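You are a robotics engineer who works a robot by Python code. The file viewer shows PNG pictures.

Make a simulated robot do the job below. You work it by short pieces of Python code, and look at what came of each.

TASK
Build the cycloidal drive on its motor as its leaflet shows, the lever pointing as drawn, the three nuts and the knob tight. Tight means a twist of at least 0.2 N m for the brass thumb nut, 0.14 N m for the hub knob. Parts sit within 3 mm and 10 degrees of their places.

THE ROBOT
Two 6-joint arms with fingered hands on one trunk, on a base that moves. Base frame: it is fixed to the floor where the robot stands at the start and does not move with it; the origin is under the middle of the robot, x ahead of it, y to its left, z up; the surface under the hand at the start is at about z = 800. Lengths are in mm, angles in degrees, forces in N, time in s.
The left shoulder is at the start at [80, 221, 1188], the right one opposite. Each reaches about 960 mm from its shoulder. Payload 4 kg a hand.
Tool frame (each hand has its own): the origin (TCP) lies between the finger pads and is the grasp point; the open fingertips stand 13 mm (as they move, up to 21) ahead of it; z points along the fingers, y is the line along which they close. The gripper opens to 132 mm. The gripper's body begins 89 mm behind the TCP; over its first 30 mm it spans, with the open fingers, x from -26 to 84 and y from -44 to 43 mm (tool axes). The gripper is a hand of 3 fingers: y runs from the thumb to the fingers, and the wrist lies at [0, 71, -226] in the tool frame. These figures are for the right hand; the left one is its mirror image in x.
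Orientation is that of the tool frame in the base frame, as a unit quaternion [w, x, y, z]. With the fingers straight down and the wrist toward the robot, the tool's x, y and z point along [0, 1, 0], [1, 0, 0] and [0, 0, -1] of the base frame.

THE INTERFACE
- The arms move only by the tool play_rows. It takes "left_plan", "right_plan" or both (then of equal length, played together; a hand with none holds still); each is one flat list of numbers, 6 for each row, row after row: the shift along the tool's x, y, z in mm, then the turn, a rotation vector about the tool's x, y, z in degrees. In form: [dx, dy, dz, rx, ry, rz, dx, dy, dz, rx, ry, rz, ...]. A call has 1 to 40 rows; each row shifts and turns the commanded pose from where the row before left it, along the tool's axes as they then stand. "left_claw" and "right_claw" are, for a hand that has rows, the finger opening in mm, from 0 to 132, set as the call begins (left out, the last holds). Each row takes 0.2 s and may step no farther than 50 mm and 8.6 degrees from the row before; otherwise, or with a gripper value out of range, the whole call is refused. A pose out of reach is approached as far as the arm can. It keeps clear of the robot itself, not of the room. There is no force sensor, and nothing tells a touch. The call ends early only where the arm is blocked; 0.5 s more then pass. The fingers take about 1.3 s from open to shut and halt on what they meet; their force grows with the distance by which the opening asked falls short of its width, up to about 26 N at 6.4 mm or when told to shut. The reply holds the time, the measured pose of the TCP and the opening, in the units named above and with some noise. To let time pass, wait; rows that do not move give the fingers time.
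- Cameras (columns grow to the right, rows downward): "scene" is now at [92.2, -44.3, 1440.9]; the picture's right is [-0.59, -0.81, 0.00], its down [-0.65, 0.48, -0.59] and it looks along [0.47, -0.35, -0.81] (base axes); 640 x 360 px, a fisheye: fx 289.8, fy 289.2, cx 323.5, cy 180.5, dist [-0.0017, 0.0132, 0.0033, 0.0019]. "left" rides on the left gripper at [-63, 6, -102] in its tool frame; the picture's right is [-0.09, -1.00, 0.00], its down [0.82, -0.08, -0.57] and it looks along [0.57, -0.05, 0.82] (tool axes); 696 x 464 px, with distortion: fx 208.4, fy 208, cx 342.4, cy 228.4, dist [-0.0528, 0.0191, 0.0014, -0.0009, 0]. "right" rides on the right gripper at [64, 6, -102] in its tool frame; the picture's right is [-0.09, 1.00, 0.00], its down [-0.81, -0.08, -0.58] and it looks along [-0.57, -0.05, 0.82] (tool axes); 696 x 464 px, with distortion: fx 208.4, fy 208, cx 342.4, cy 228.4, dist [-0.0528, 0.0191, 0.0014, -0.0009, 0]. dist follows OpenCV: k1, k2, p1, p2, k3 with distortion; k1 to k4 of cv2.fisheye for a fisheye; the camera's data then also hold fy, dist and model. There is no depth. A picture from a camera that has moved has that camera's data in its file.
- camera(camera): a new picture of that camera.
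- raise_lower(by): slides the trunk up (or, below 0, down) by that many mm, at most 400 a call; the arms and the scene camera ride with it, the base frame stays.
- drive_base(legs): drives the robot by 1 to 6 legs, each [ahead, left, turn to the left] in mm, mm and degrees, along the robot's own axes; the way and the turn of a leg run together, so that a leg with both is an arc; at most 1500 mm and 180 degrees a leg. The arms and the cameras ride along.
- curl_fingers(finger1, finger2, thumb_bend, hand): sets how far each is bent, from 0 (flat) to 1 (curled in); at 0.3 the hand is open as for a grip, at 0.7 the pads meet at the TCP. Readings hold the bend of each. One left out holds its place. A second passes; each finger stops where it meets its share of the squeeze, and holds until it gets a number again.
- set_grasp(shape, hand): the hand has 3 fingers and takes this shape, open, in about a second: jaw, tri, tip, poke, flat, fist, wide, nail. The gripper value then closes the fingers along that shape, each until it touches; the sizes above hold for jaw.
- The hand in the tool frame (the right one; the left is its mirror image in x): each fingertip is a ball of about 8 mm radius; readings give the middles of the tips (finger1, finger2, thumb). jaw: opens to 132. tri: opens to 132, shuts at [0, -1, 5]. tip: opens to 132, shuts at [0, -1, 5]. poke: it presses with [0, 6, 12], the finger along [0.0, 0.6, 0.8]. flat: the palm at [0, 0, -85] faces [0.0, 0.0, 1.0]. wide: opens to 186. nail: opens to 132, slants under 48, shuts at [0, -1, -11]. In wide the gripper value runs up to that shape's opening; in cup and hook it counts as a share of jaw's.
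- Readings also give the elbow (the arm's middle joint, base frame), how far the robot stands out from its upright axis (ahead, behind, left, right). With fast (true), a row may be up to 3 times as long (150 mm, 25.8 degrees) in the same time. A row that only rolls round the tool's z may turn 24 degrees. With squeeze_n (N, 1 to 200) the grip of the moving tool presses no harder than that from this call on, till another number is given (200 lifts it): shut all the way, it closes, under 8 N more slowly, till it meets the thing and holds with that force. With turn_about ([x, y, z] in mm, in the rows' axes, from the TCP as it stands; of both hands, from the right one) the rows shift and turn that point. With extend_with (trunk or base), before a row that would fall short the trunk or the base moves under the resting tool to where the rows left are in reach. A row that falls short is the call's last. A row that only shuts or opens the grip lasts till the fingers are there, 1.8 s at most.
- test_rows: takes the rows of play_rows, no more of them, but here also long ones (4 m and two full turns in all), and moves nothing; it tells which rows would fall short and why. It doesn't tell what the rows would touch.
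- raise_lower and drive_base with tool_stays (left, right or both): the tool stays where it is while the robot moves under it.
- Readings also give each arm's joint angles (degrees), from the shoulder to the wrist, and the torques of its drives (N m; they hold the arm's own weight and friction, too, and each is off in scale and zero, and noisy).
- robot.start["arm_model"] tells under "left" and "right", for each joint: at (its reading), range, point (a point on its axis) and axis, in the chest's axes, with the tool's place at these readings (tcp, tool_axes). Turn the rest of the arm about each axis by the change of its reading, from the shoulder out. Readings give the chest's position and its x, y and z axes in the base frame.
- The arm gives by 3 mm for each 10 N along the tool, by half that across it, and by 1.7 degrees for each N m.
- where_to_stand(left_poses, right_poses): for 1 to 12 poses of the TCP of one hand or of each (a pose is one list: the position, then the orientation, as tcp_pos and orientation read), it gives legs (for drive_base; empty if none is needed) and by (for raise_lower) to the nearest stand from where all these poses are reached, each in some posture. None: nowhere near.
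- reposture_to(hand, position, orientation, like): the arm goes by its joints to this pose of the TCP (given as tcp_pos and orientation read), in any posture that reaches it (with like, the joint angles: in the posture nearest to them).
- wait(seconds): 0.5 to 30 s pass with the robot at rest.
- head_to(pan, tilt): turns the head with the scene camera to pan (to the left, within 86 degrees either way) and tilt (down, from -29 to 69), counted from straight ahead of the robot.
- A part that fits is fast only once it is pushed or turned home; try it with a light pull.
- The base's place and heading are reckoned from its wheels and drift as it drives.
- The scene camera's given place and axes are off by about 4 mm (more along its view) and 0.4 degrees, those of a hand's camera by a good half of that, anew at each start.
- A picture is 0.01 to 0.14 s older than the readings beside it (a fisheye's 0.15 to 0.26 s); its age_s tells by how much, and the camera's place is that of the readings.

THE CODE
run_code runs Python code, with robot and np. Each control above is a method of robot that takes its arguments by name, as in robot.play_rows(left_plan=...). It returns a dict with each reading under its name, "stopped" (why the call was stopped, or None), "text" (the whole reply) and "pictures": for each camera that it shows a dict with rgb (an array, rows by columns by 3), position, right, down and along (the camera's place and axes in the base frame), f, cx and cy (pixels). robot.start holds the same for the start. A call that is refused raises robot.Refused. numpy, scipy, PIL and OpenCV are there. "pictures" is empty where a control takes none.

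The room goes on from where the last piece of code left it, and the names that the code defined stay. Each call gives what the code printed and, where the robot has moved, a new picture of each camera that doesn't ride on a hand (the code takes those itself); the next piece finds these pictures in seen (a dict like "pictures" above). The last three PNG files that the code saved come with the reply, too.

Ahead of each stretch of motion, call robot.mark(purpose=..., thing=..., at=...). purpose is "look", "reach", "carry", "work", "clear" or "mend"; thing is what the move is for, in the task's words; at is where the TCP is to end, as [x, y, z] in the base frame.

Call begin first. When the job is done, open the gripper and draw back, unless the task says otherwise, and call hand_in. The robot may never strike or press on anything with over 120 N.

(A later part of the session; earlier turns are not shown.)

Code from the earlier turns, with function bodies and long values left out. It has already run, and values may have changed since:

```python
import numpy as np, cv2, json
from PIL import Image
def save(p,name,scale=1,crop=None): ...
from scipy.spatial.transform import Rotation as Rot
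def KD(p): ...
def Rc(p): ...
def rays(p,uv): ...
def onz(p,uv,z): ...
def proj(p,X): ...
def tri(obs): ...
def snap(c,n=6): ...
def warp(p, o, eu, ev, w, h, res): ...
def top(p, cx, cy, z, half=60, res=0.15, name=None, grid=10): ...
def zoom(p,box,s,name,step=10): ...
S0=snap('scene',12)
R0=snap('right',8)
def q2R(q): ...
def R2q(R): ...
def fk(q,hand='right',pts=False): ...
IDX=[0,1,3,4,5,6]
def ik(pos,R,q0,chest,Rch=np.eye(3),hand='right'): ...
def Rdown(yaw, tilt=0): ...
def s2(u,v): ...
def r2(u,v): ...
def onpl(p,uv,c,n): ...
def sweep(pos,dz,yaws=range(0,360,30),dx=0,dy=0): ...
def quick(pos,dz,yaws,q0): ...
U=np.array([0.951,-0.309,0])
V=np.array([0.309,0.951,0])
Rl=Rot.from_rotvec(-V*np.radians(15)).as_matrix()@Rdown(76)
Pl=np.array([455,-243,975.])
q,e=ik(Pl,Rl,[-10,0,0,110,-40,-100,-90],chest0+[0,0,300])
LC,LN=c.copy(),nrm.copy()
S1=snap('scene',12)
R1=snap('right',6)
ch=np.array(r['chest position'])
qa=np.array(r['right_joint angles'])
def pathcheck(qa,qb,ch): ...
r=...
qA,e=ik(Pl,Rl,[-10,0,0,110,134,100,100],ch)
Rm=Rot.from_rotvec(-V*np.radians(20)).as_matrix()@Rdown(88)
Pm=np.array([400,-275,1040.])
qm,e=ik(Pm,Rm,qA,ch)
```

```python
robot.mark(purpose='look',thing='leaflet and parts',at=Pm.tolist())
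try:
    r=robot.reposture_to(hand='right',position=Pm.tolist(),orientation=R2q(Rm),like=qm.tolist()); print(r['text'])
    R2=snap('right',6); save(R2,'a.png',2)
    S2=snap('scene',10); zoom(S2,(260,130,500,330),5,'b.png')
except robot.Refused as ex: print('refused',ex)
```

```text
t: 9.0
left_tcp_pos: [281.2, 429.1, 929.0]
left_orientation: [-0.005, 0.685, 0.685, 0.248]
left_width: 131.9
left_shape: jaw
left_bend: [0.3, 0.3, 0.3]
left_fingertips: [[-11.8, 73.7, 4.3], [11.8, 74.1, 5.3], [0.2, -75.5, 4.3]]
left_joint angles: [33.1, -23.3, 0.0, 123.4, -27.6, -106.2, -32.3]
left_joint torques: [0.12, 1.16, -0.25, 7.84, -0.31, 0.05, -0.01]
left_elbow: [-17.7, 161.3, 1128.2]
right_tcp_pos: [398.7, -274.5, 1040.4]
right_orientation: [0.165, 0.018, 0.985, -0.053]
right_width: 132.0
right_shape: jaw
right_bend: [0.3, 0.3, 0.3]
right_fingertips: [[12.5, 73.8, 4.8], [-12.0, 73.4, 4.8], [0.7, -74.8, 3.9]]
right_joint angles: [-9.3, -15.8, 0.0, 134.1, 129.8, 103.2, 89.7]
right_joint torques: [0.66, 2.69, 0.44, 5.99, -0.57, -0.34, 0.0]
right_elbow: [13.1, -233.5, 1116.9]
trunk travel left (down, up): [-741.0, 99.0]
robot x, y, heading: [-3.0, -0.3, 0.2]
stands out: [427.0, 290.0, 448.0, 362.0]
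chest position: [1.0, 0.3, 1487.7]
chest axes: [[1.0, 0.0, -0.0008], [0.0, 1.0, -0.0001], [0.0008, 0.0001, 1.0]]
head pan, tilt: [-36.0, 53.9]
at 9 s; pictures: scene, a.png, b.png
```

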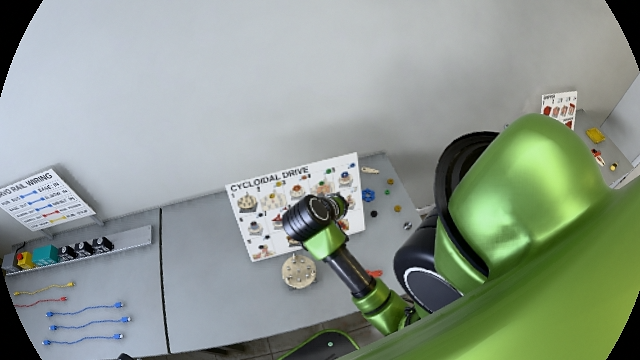

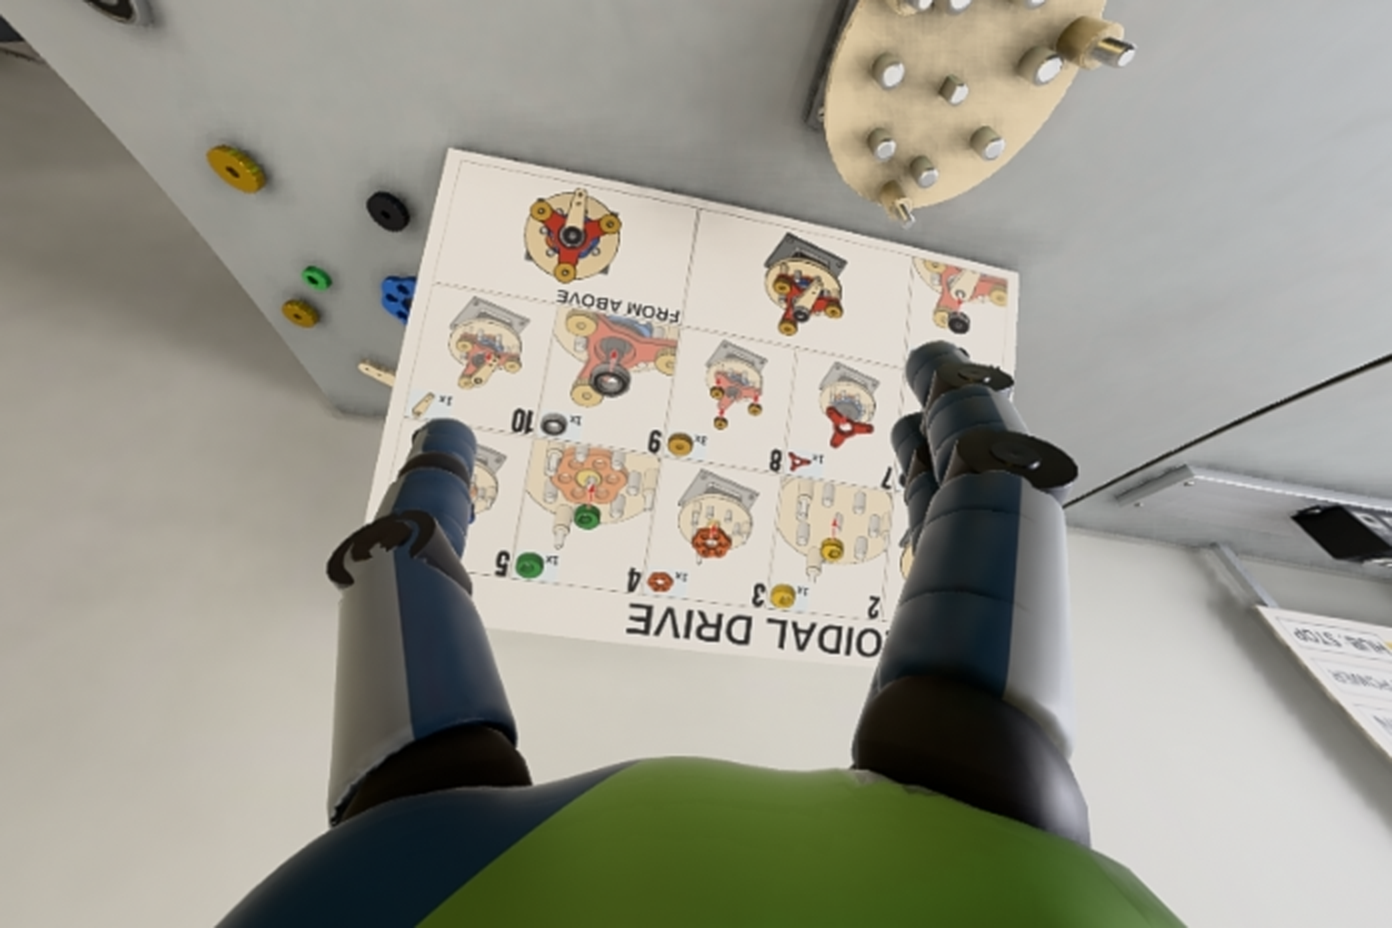

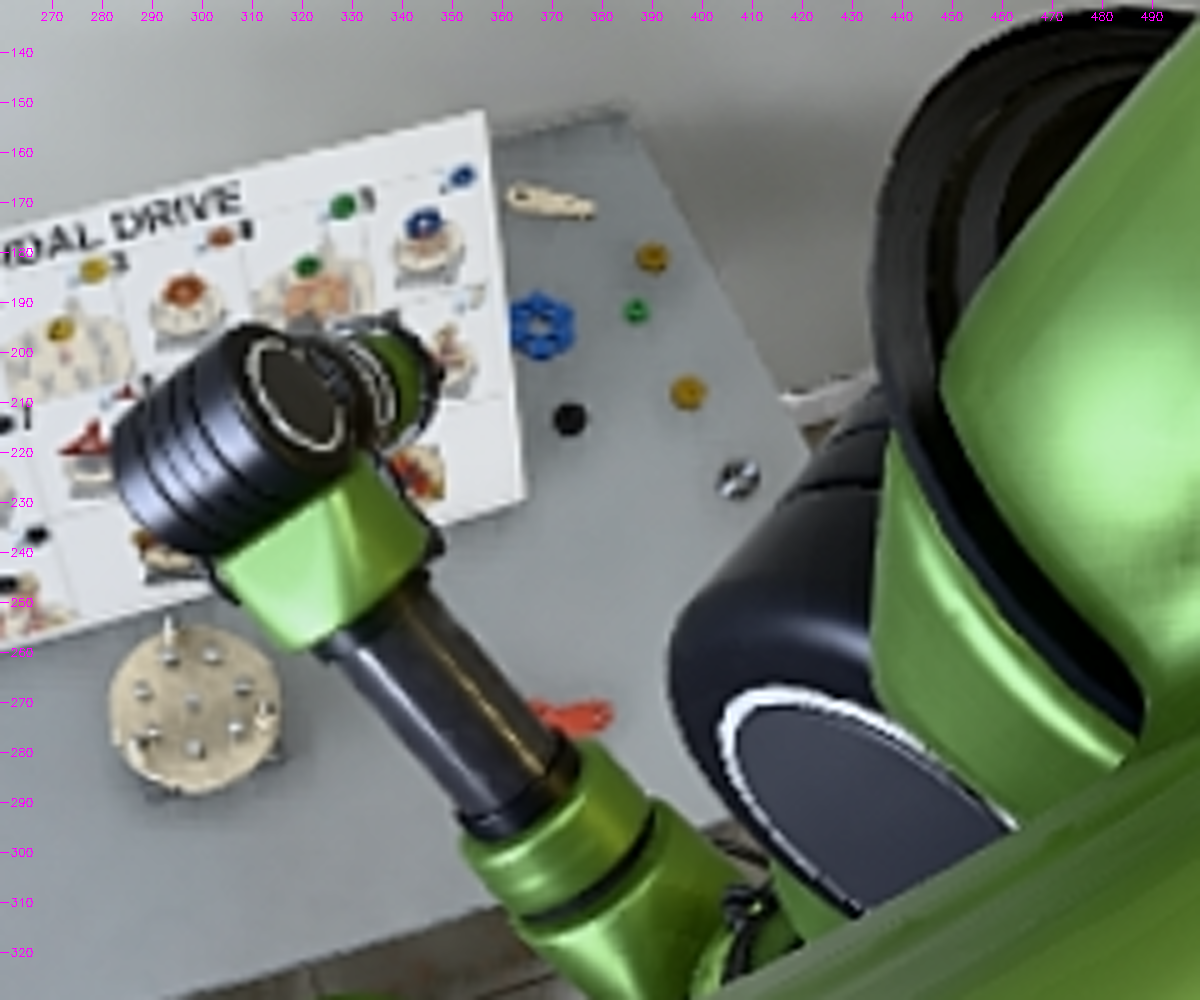

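```python
# leaflet plane from corners
cs={}
cs['br']=tri([(R2,(449/2-.5,149/2-.5)),(S0,s2(1160,697)),(S2,(260+526/5-.5,130+497/5-.5))])
cs['bl']=tri([(R2,(1019/2-.5,272/2-.5)),(S0,s2(258,942))])
for k,v in cs.items(): print(k,v)
eu=cs['br'][0]-cs['bl'][0]; W=np.linalg.norm(eu); eu/=W; ev=np.cross(LN,eu); ev/=np.linalg.norm(ev); print(W,eu,ev)
if ev[2]>0: ev=-ev
LO=cs['bl'][0]-ev*305; LEU,LEV=eu,ev
Image.fromarray(warp(R2,LO,eu,ev,W,310,0.3)).save('a.png')
ims=[top(p,350,-470,793,half=330,res=1.0,grid=50) for p in (S0,S2,R0,R2)]
Image.fromarray(np.vstack([np.hstack(ims[:2]),np.hstack(ims[2:])])).save('b.png')
```

```text
br (array([ 377.6 , -437.38,  809.57]), [array([ 3.1, -2.1]), array([ 0.4, -1.2]), array([ 0.4, -0.2])])
bl (array([513.3 , -40.97, 794.15]), [array([ 0.1, -0.8]), array([-0.2, -0.4])])
419.2759190369271 [-0.32 -0.95  0.04] [-0.49  0.14 -0.86]
at 9 s; pictures: a.png, b.png
```

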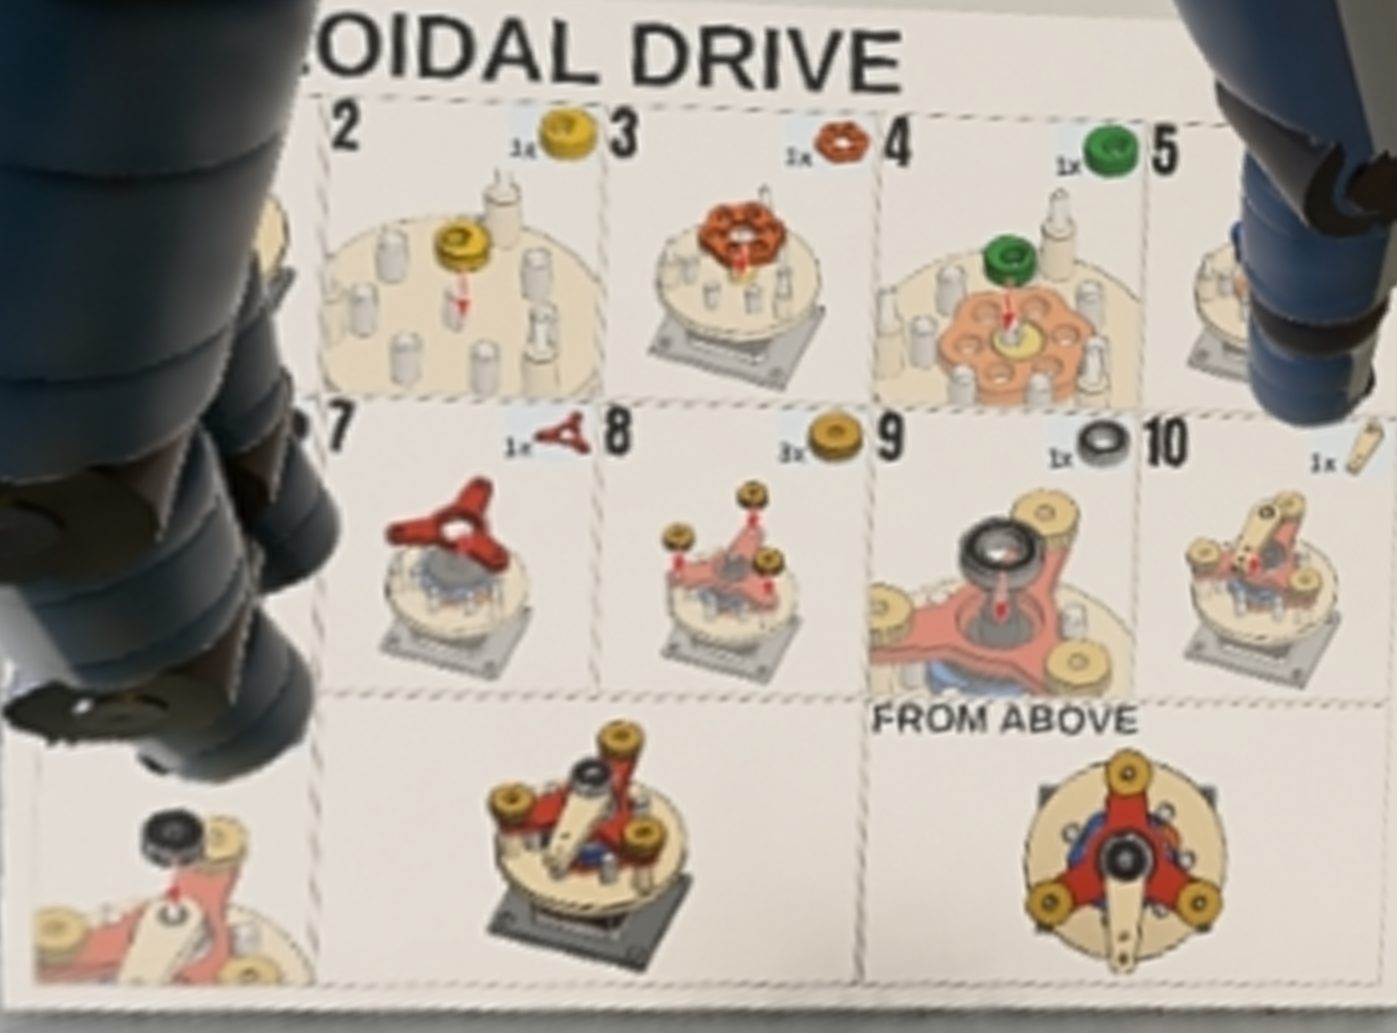

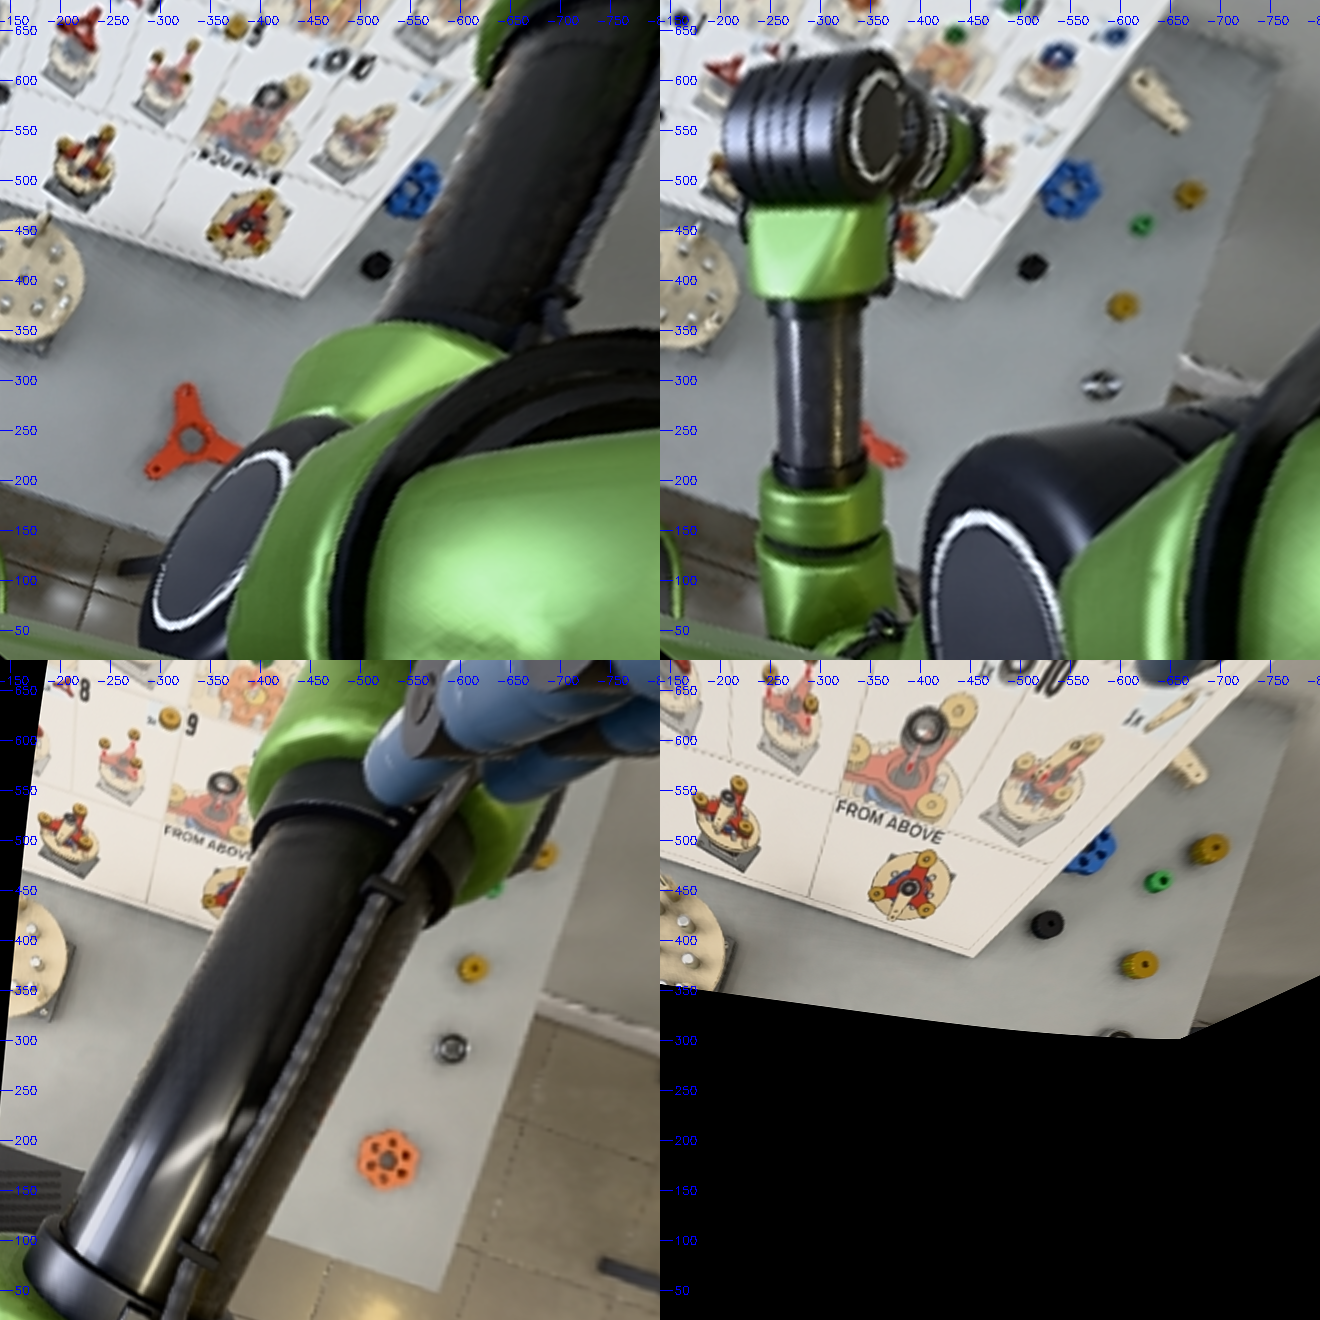

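```python
R2=snap('right',16)
zoom(R2,(395,0,580,120),7,'a.png')
im=warp(R2,LO+eu*85+ev*25,eu,ev,260,100,0.18); Image.fromarray(im).save('b.png')
im=warp(R2,LO+eu*120+ev*205,eu,ev,270,100,0.18); Image.fromarray(im).save('c.png')
```

```text
at 9 s; pictures: a.png, b.png, c.png
```

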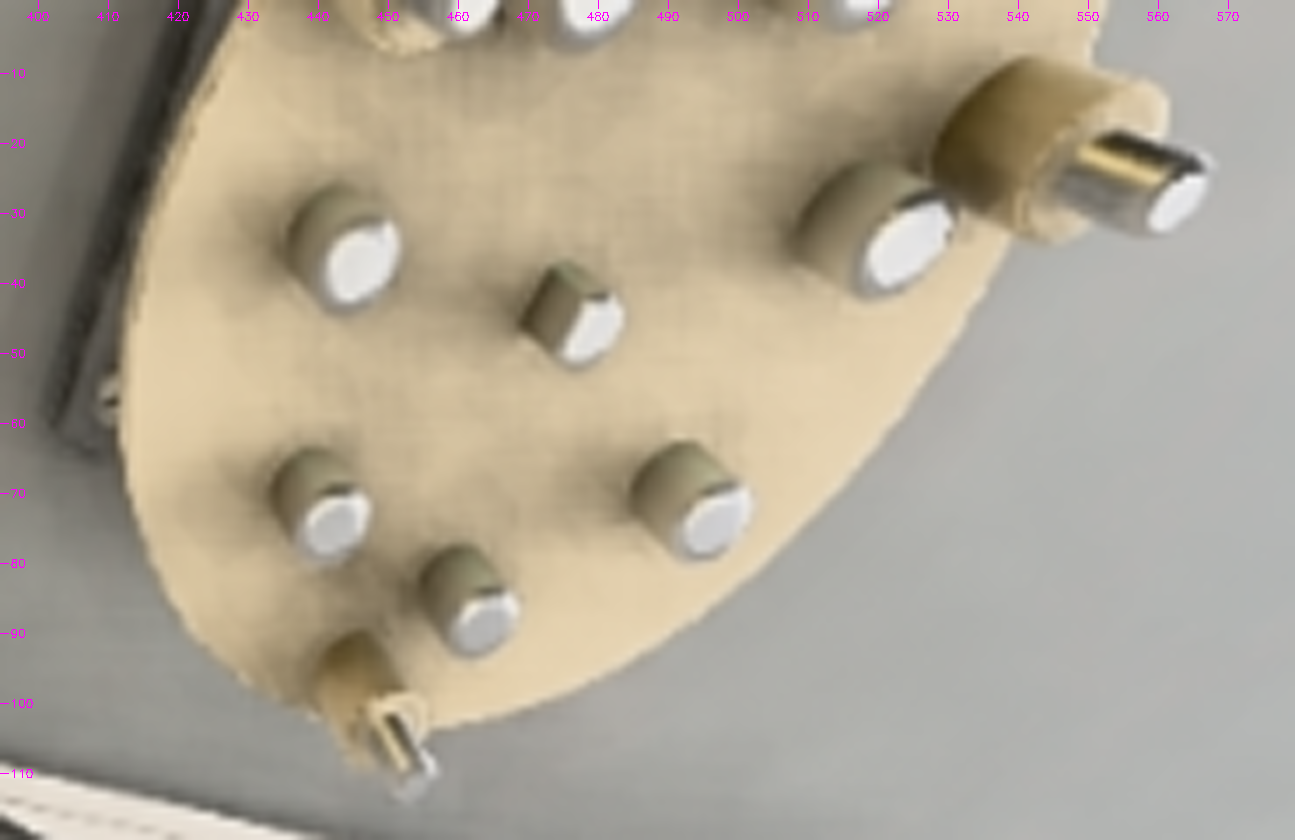

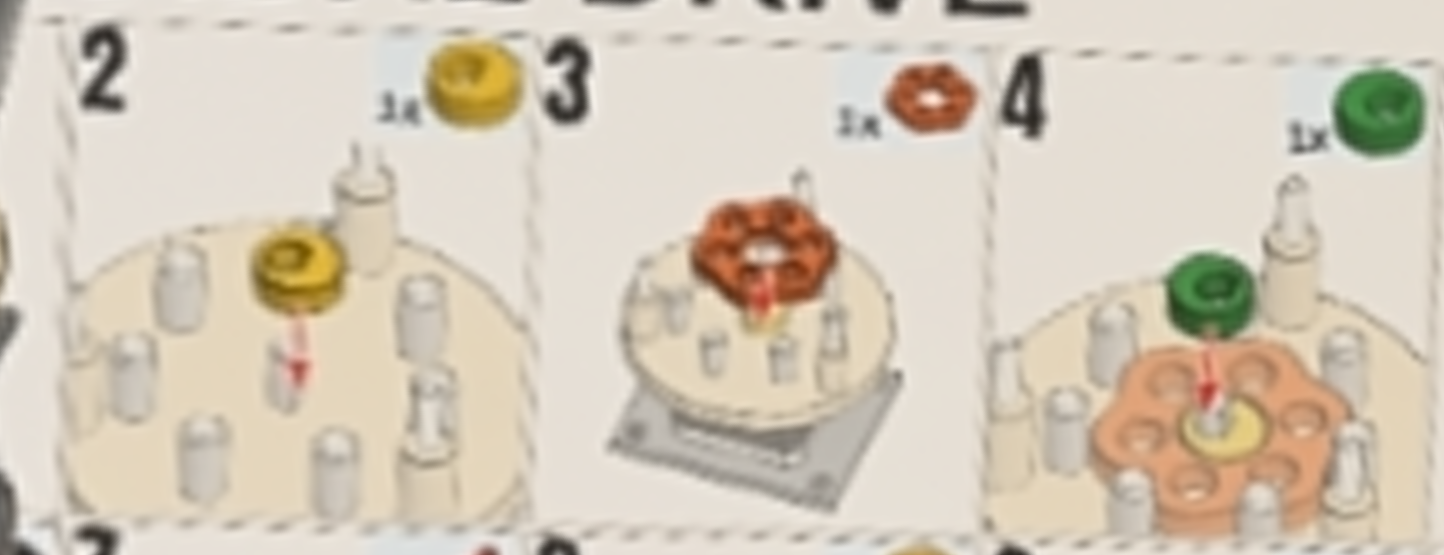

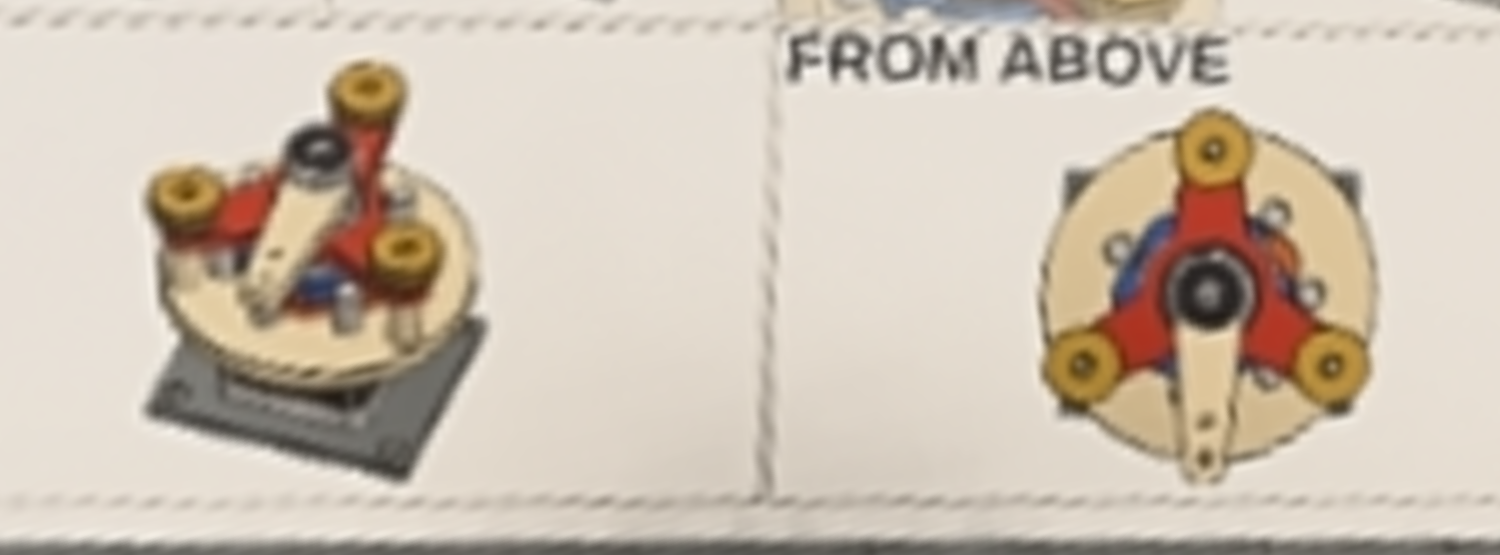

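```python
ps=[robot.camera(camera='right')['pictures']['right'] for i in range(6)]
for p in ps: print(p['position'],np.round(p['along'],4).tolist(),np.round(p['right'],4).tolist())
# mount from readings
Rt=q2R(r['right_orientation']); Tt=np.array(r['right_tcp_pos'])
print(Rt.T@(R2['position']-Tt)); print(np.round(Rt.T@Rc(R2),4).tolist())
Rt0=q2R(robot.start['right_orientation']); print(Rt0.T@(R0['position']-np.array(robot.start['right_tcp_pos']))); print(np.round(Rt0.T@Rc(R0),4).tolist())
def a7(u,v): return (395+u/7-.5,v/7-.5)
for n,a,b in [('shaft',(588,328),(620,970)),('pinR',(358,260),(704,945)),('pinFR',(335,522),(657,902)),('pinF',(483,626),(583,905)),('pinL',(712,520),(537,958)),('pinNL',(905,245),(553,1025)),('studNL',(1177,200),(519,1028)),('studF',(412,778),(586,838))]:
    X,e=tri([(R2,a7(*a)),(S0,s2(*b))]); print(n,X.round(1),e)
zoom(R1,(355,0,415,65),14,'a.png')
```

```text
[ 307.3 -257.3 1114.7] [0.8032, -0.152, -0.576] [0.1411, 0.9879, -0.0639]
[ 307.3 -257.3 1114.7] [0.8032, -0.152, -0.576] [0.1411, 0.9879, -0.0639]
[ 307.3 -257.3 1114.7] [0.8032, -0.152, -0.576] [0.1411, 0.9879, -0.0639]
[ 307.3 -257.3 1114.7] [0.8032, -0.152, -0.576] [0.1411, 0.9879, -0.0639]
[ 307.3 -257.3 1114.7] [0.8032, -0.152, -0.576] [0.1411, 0.9879, -0.0639]
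[ 307.3 -257.3 1114.7] [0.8032, -0.152, -0.576] [0.1411, 0.9879, -0.0639]
[  62.4     4.94 -101.25]
[[-0.0947, -0.8137, -0.5735], [0.9955, -0.0794, -0.0518], [-0.0033, -0.5758, 0.8176]]
[  62.26    6.26 -101.5 ]
[[-0.0923, -0.8146, -0.5726], [0.9957, -0.0748, -0.054], [0.0011, -0.5751, 0.8181]]
shaft [ 377.8 -153.6  857.8] [array([0.1, 0.9]), array([0.3, 0.2])]
pinR [ 367.3 -185.5  858.8] [array([0.4, 1.7]), array([0.5, 0.3])]
pinFR [ 396.8 -181.4  855.5] [array([-0.1, -0.4]), array([-0.1, -0.1])]
pinF [ 412.  -156.7  857.6] [array([-0.1, -1. ]), array([-0.3, -0.3])]
pinL [ 400.5 -129.7  860.1] [array([-0. , -0.6]), array([-0.2, -0.2])]
pinNL [ 372.6 -119.9  860.8] [array([ 0. , -0.6]), array([-0.1, -0.1])]
studNL [ 367.3 -106.2  883.9] [array([ 0.1, -0.6]), array([-0.1, -0.1])]
studF [ 424.4 -169.   878.8] [array([-0. , -0.7]), array([-0.2, -0.2])]
at 9 s; pictures: a.png
```

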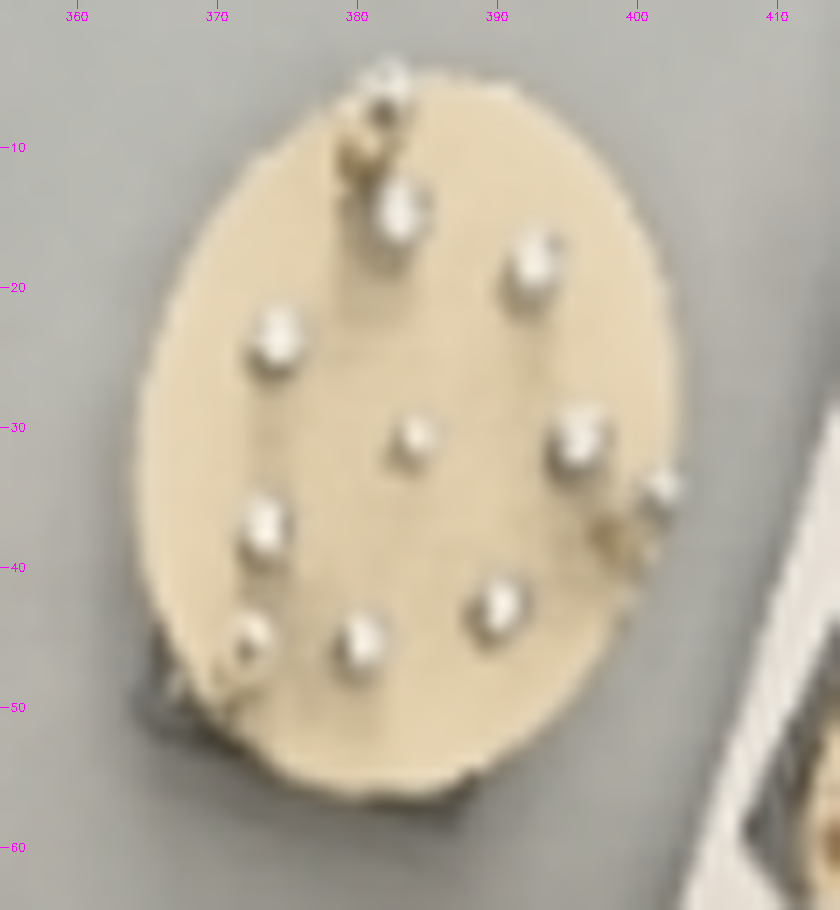

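```python
from scipy.spatial.transform import Slerp
class St: pass
st=St(); st.p=Pm.copy(); st.R=Rm.copy(); st.r=r; st.q=np.array(r['right_joint angles']); st.log=[]
def yawof(R): return np.degrees(np.arctan2(R[1,1],R[0,1]))%360
def rows_from(poses,p0=None,R0_=None):
    p=st.p.copy() if p0 is None else p0; R=st.R.copy() if R0_ is None else R0_; out=[]
    for P,Q in poses:
        out.append(np.r_[R.T@(P-p),Rot.from_matrix(R.T@Q).as_rotvec(degrees=True)]); p,R=P,Q
    return np.array(out)
def path(way,v=40,w=8,ease=True,rnd=25,p0=None,R0_=None):
    # way: list of (pos,R); smooth path, v mm/row, w deg/row
    P=[st.p if p0 is None else p0]+[np.array(a,float) for a,b in way]; Rs=[st.R if R0_ is None else R0_]+[b for a,b in way]
    T=[0]
    for i in range(1,len(P)):
        T.append(T[-1]+max(np.linalg.norm(P[i]-P[i-1])/v,np.degrees(Rot.from_matrix(Rs[i-1].T@Rs[i]).magnitude())/w,1e-3))
    T=np.array(T); P=np.array(P); sl=Slerp(T,Rot.from_matrix(np.array(Rs)))
    def pos(t):
        x=np.array([np.interp(t,T,P[:,k]) for k in range(3)])
        for i in range(1,len(P)-1):
            la,lb=np.linalg.norm(P[i]-P[i-1]),np.linalg.norm(P[i+1]-P[i])
            va,vb=(P[i]-P[i-1])/(T[i]-T[i-1]),(P[i+1]-P[i])/(T[i+1]-T[i])
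            h=min(rnd/max(np.linalg.norm(va),np.linalg.norm(vb),1e-6),.45*(T[i]-T[i-1]),.45*(T[i+1]-T[i]))
            if abs(t-T[i])<h: x=x+(vb-va)*(h-abs(t-T[i]))**2/(4*h)
        return x
    if ease and T[-1]>1.2:
        n=int(np.ceil(T[-1]+1.0)); wt=np.ones(n); wt[0]=wt[-1]=.5
    else: n=max(1,int(np.ceil(T[-1]-1e-6))); wt=np.ones(n)
    ts=np.minimum(np.cumsum(wt)/wt.sum()*T[-1],T[-1])
    return [(pos(t),sl(t).as_matrix()) for t in ts]
def chest(): return np.array(st.r['chest position'],float)
def sim(poses,dz=0,verbose=True,every=3):
    q=st.q.copy(); worst=0; qs=[]
    for i,(P,Q) in enumerate(poses):
        qn,e=ik(P,Q,q,chest()+[0,0,dz]); jump=np.abs(qn-q).max(); q=qn; worst=max(worst,e); qs.append(q)
        if verbose and (i%every==0 or i==len(poses)-1 or e>1 or jump>20): print(i,P.round(),round(yawof(Q)),q[IDX].round(),'err',round(e,1),'jump',round(jump))
    return worst,qs
def note(r):
    st.r=r; st.q=np.array(r['right_joint angles']); st.log.append({k:v for k,v in r.items() if k not in('pictures','text')})
def show(r=None):
    r=r or st.r; T=np.array(r['right_tcp_pos']); Q=q2R(r['right_orientation'])
    print('t',r['t'],'stop',r['stopped'],'tcp',T,'d',(T-st.p).round(1),'drot',Rot.from_matrix(Q@st.R.T).as_rotvec(degrees=True).round(2),'yaw',round(yawof(Q),1),'w',r['right_width'],'q',r['right_joint angles'],'tau',r['right_joint torques'],'chest',r['chest position'])
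def play(poses,claw=None,quiet=False,**kw):
    for i in range(0,len(poses),40):
        ch=poses[i:i+40]; rows=rows_from(ch); a=dict(right_plan=[float(x) for x in rows.ravel()],**kw)
        if claw is not None and i==0: a['right_claw']=float(claw)
        r=robot.play_rows(**a); st.p,st.R=ch[-1][0].copy(),ch[-1][1].copy(); note(r)
        if r['stopped']: print('STOPPED',r['text'][:400]); break
    if not quiet: show()
    return r
def test(poses):
    return robot.test_rows(right_plan=[float(x) for x in rows_from(poses[:40]).ravel()])['text']
def hold(n=1): return [(st.p.copy(),st.R.copy())]*n
ps=path([([235,-450,985],Rdown(85))])
sim(ps); print(test(ps))
```

```text
0 [ 388. -288. 1036.] 87 [ -6. -17. 135. 132. 102.  87.] err 0.0 jump 3
3 [ 318. -362. 1012.] 86 [ 16. -23. 137. 141.  92.  72.] err 0.0 jump 8
6 [ 247. -438.  989.] 85 [ 41. -23. 134. 149.  84.  50.] err 0.0 jump 8
7 [ 235. -450.  985.] 85 [ 45. -22. 133. 150.  83.  47.] err 0.0 jump 4
right hand would fall short: row 5, 6, 7, 8 (row 5: the arm would meet the robot's body; short by 33.0 mm and 3.0 degrees; another posture of the arm reaches the last pose; with extend_with the robot looks for a place from which the rows are in reach)
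right fingertips at the last pose, as now bent (base frame): [[230.0, -375.0, 980.0], [253.0, -377.0, 980.0], [229.0, -525.0, 981.0]]
at 9 s; pictures: scene
```

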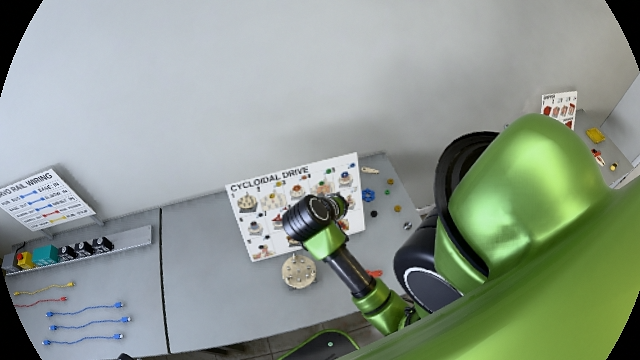

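```python
def uv(X): X=np.array(X); return np.array([X@U,X@V,X[2]]).round()
for p,n in((S0,'S0'),(S1,'S1')):
    pass
a=zoom(S0,(150,250,450,360),4,None); b=zoom(S2,(150,250,450,360),4,None); Image.fromarray(np.vstack([a,b])).save('a.png')
a=zoom(R0,(240,0,360,110),5,None); b=zoom(R1,(240,0,360,110),5,None); Image.fromarray(np.hstack([a,b])).save('b.png')
print('leg foot',uv(onz(S0,(396,297),0)))
for z in (150,250,350): print(z,[onz(S0,q_,z).round() for q_ in [(270,358),(322,323),(345,324),(365,343)]])
def W(u,v,z): return u*U+v*V+np.array([0,0,z])
def pose(P,R): return [float(x) for x in P]+R2q(R)
print(robot.where_to_stand(right_poses=[pose([378,-154,860],Rdown(250)),pose([181,-524,800],Rdown(200)),pose([239,-328,800],Rdown(230)),pose([482,-681,800],Rdown(200)),pose([580,-635,800],Rdown(200))])['text'])
```

```text
leg foot [ 290. -461.    0.]
150 [array([234., 131., 150.]), array([ 238., -143.,  150.]), array([ 175., -220.,  150.]), array([  54., -236.,  150.])]
250 [array([223., 117., 250.]), array([ 227., -136.,  250.]), array([ 169., -207.,  250.]), array([  57., -221.,  250.])]
350 [array([212., 103., 350.]), array([ 215., -128.,  350.]), array([ 162., -193.,  350.]), array([  60., -206.,  350.])]
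legs: [[0.0, -150.0, 0.0]]
by: -200.0
at 9 s; pictures: scene, a.png, b.png
```

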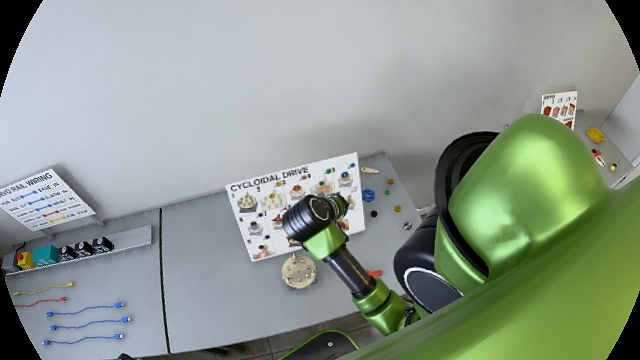

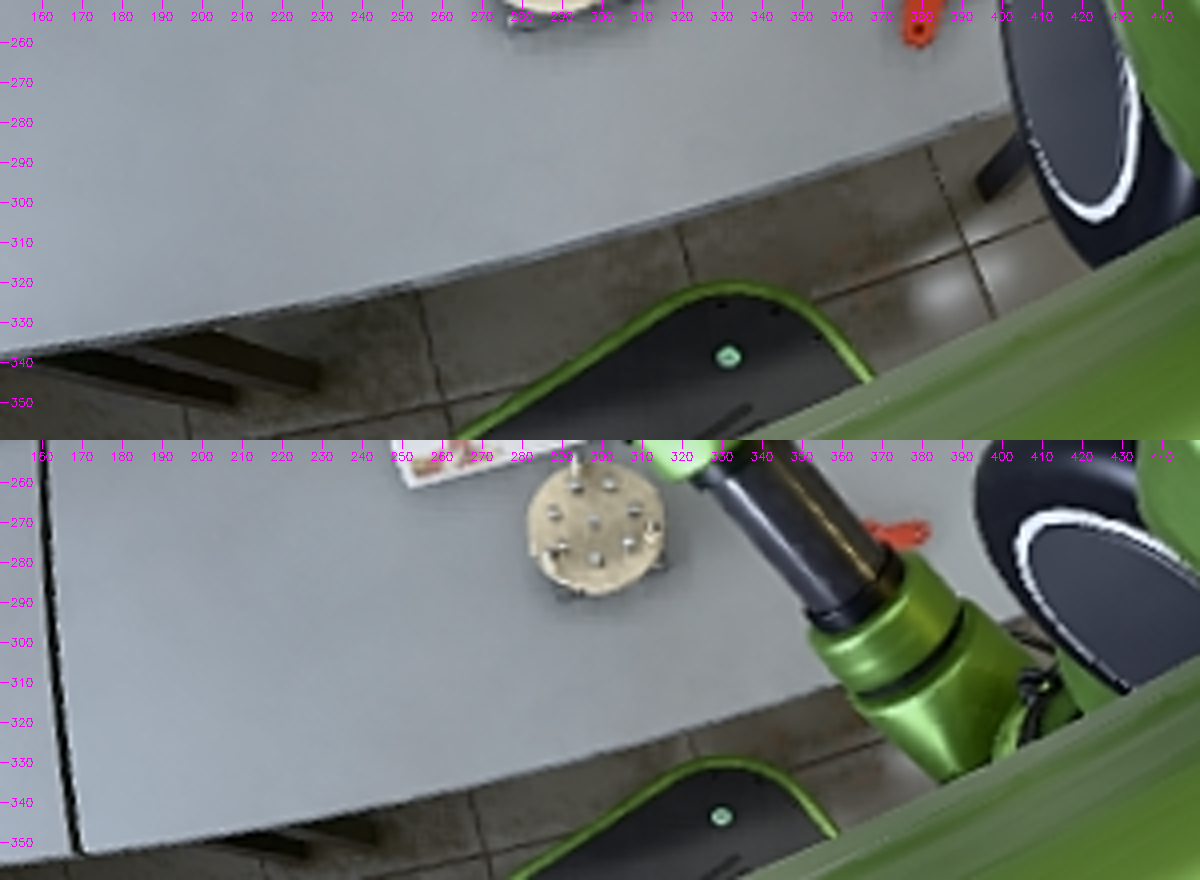

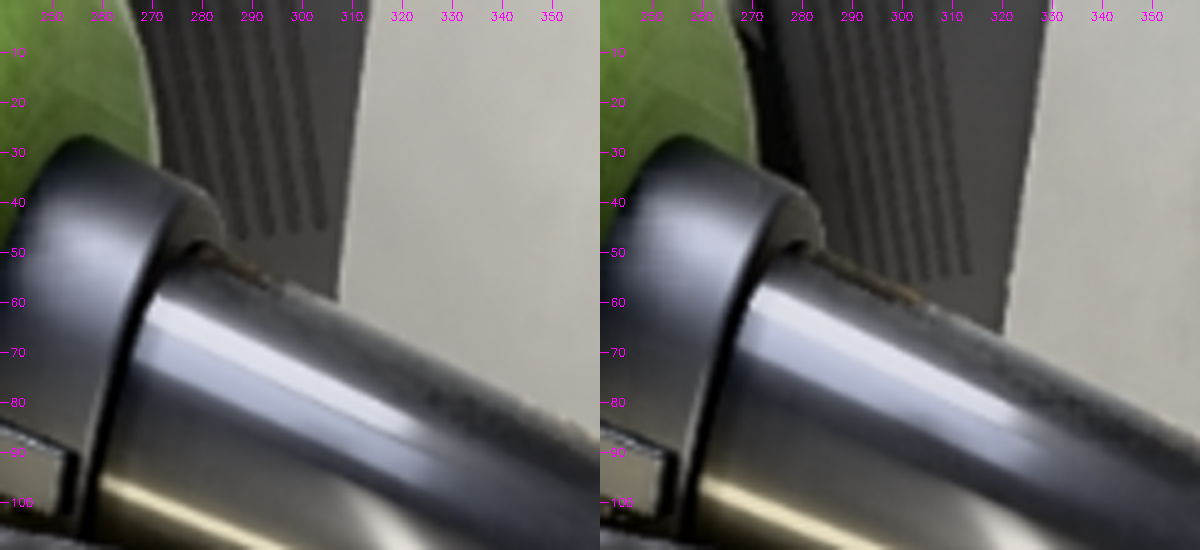

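```python
robot.mark(purpose='reach',thing='stand in front of the parts and the motor',at=W(455,-475,1040).tolist())
r=robot.drive_base(legs=[[26,-205,-18.2]]); note(r); print(r['text'])
S3=snap('scene',10); R3=snap('right',6); save(R3,'a.png',2)
top(S3,380,-400,793,half=350,res=0.6,grid=50,name='b.png')
```

```text
t: 11.2
left_tcp_pos: [394.1, 112.6, 930.2]
left_orientation: [0.034, 0.784, 0.569, 0.245]
left_width: 131.9
left_shape: jaw
left_bend: [0.3, 0.3, 0.3]
left_fingertips: [[-11.8, 73.7, 4.3], [11.8, 74.1, 5.3], [0.2, -75.5, 4.3]]
left_joint angles: [33.1, -23.3, 0.0, 123.4, -27.6, -106.2, -32.3]
left_joint torques: [0.18, 0.95, 0.03, 7.97, -0.35, 0.09, 0.05]
left_elbow: [26.6, -51.6, 1131.6]
right_tcp_pos: [287.9, -594.8, 1040.2]
right_orientation: [0.155, 0.172, 0.97, -0.077]
right_width: 132.0
right_shape: jaw
right_bend: [0.3, 0.3, 0.3]
right_fingertips: [[12.5, 73.8, 4.8], [-12.0, 73.4, 4.8], [0.7, -74.8, 3.9]]
right_joint angles: [-9.2, -15.9, 0.0, 134.1, 129.9, 103.2, 89.7]
right_joint torques: [0.4, 2.67, 0.39, 5.86, -0.46, -0.42, 0.05]
right_elbow: [-64.6, -432.6, 1116.7]
trunk travel left (down, up): [-741.0, 99.0]
robot x, y, heading: [-5.5, -206.5, -18.1]
stands out: [427.0, 290.0, 446.0, 364.0]
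chest position: [-6.7, -209.6, 1487.3]
chest axes: [[0.9512, -0.3085, -0.0008], [0.3085, 0.9512, 0.0014], [0.0003, -0.0015, 1.0]]
head pan, tilt: [-36.0, 53.9]
at 11 s; pictures: scene, a.png, b.png
```

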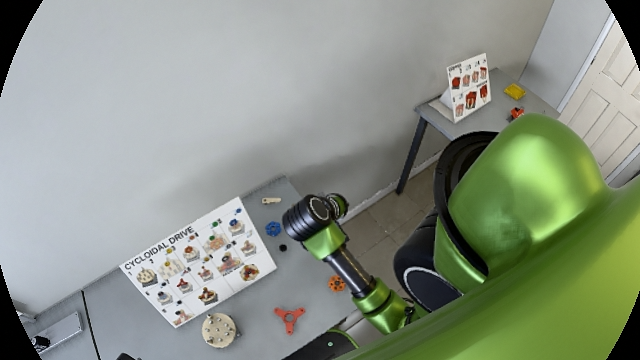

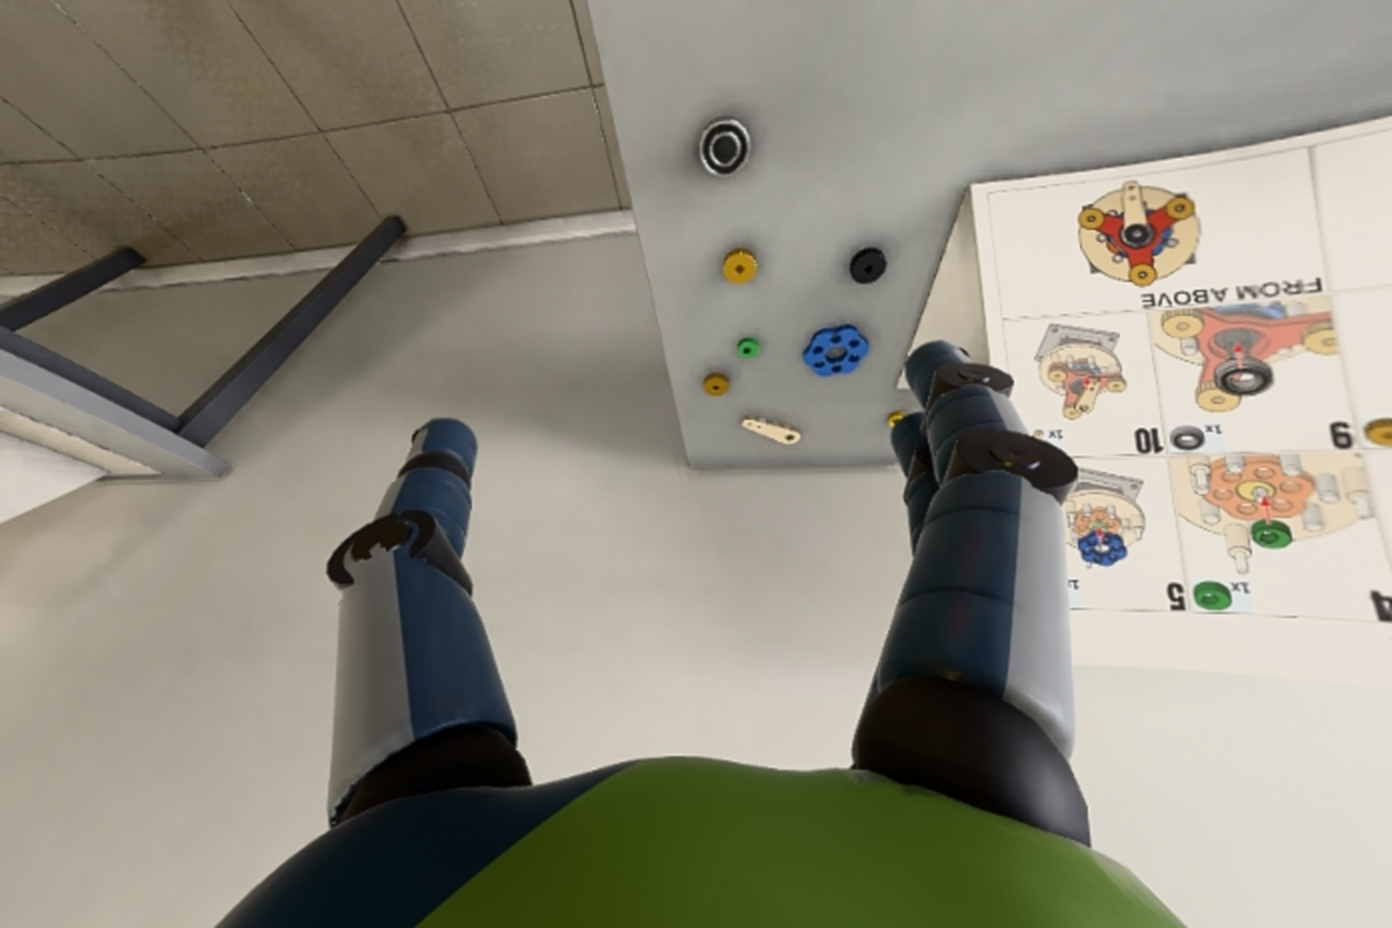

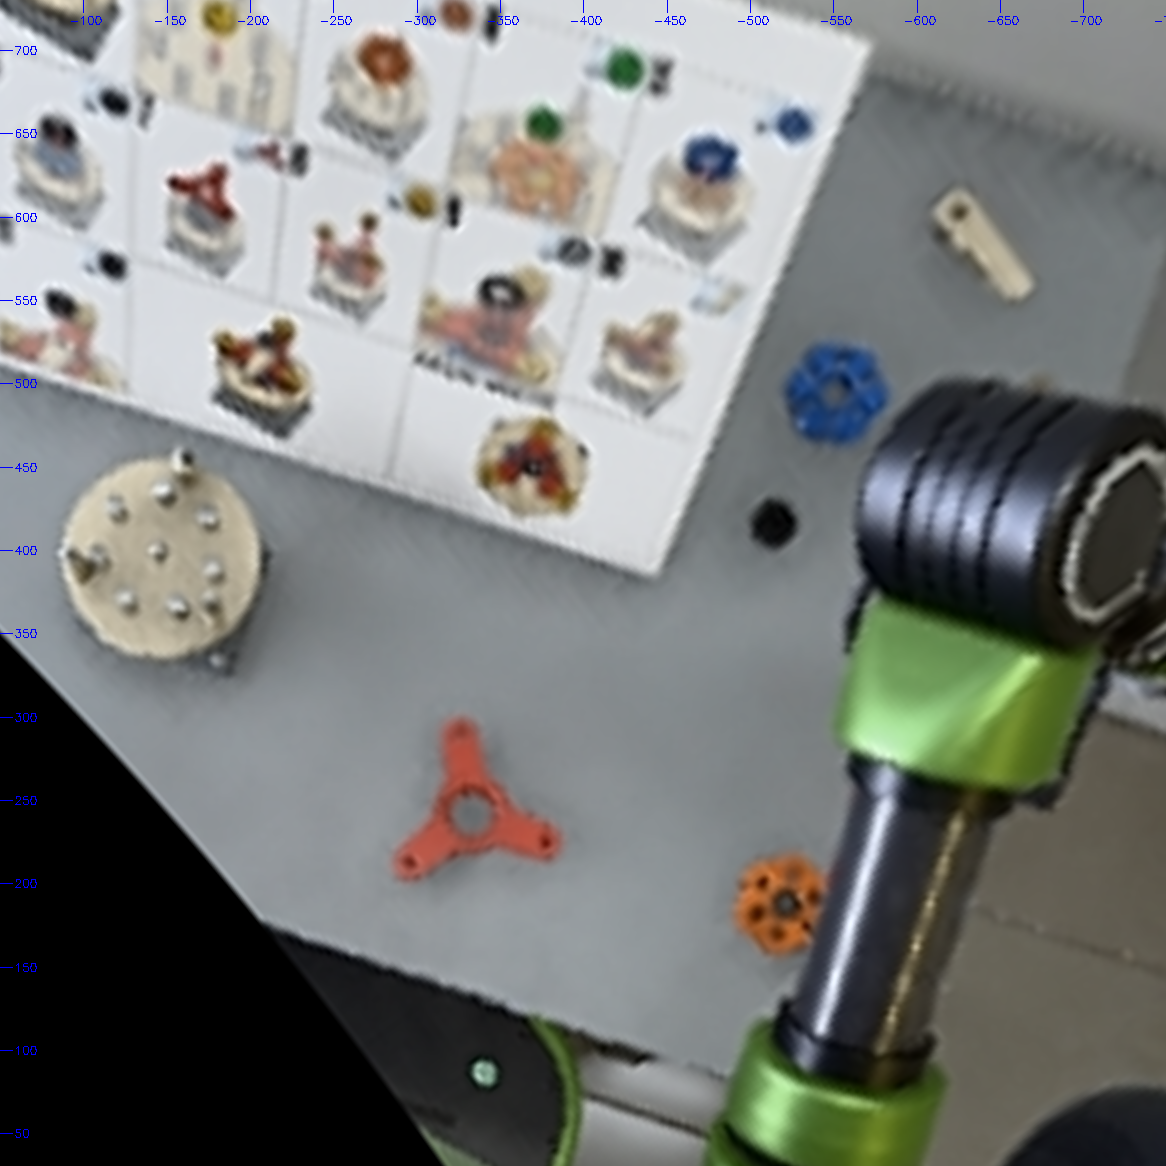

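```python
zoom(R3,(335,110,495,250),8,'a.png')
for n,q_ in dict(yel=(448,209),prop_back=(448,193),prop_front=(485,92),lever=(385,215),corner=(344,234),backedge=(440,232),blue=(418,175),green=(374,174),nut2=(358,192),nut1=(370,133),knob=(434,132),brg=(362,73)).items(): print(n,uv(onz(R3,q_,793)),onz(R3,q_,793).round())
print(uv(R3['position']))
```

```text
yel [ 750. -292.  793.] [ 623. -509.  793.]
prop_back [ 698. -305.  793.] [ 570. -505.  793.]
prop_front [ 505. -303.  793.] [ 386. -445.  793.]
lever [ 764. -434.  793.] [ 592. -648.  793.]
corner [ 841. -544.  793.] [ 631. -777.  793.]
backedge [ 843. -289.  793.] [ 713. -535.  793.]
blue [ 645. -373.  793.] [ 498. -554.  793.]
green [ 636. -457.  793.] [ 463. -631.  793.]
nut2 [ 682. -492.  793.] [ 496. -679.  793.]
nut1 [ 550. -461.  793.] [ 381. -609.  793.]
knob [ 558. -360.  793.] [ 419. -515.  793.]
brg [ 464. -468.  793.] [ 297. -589.  793.]
[ 366. -459. 1115.]
at 11 s; pictures: a.png
```

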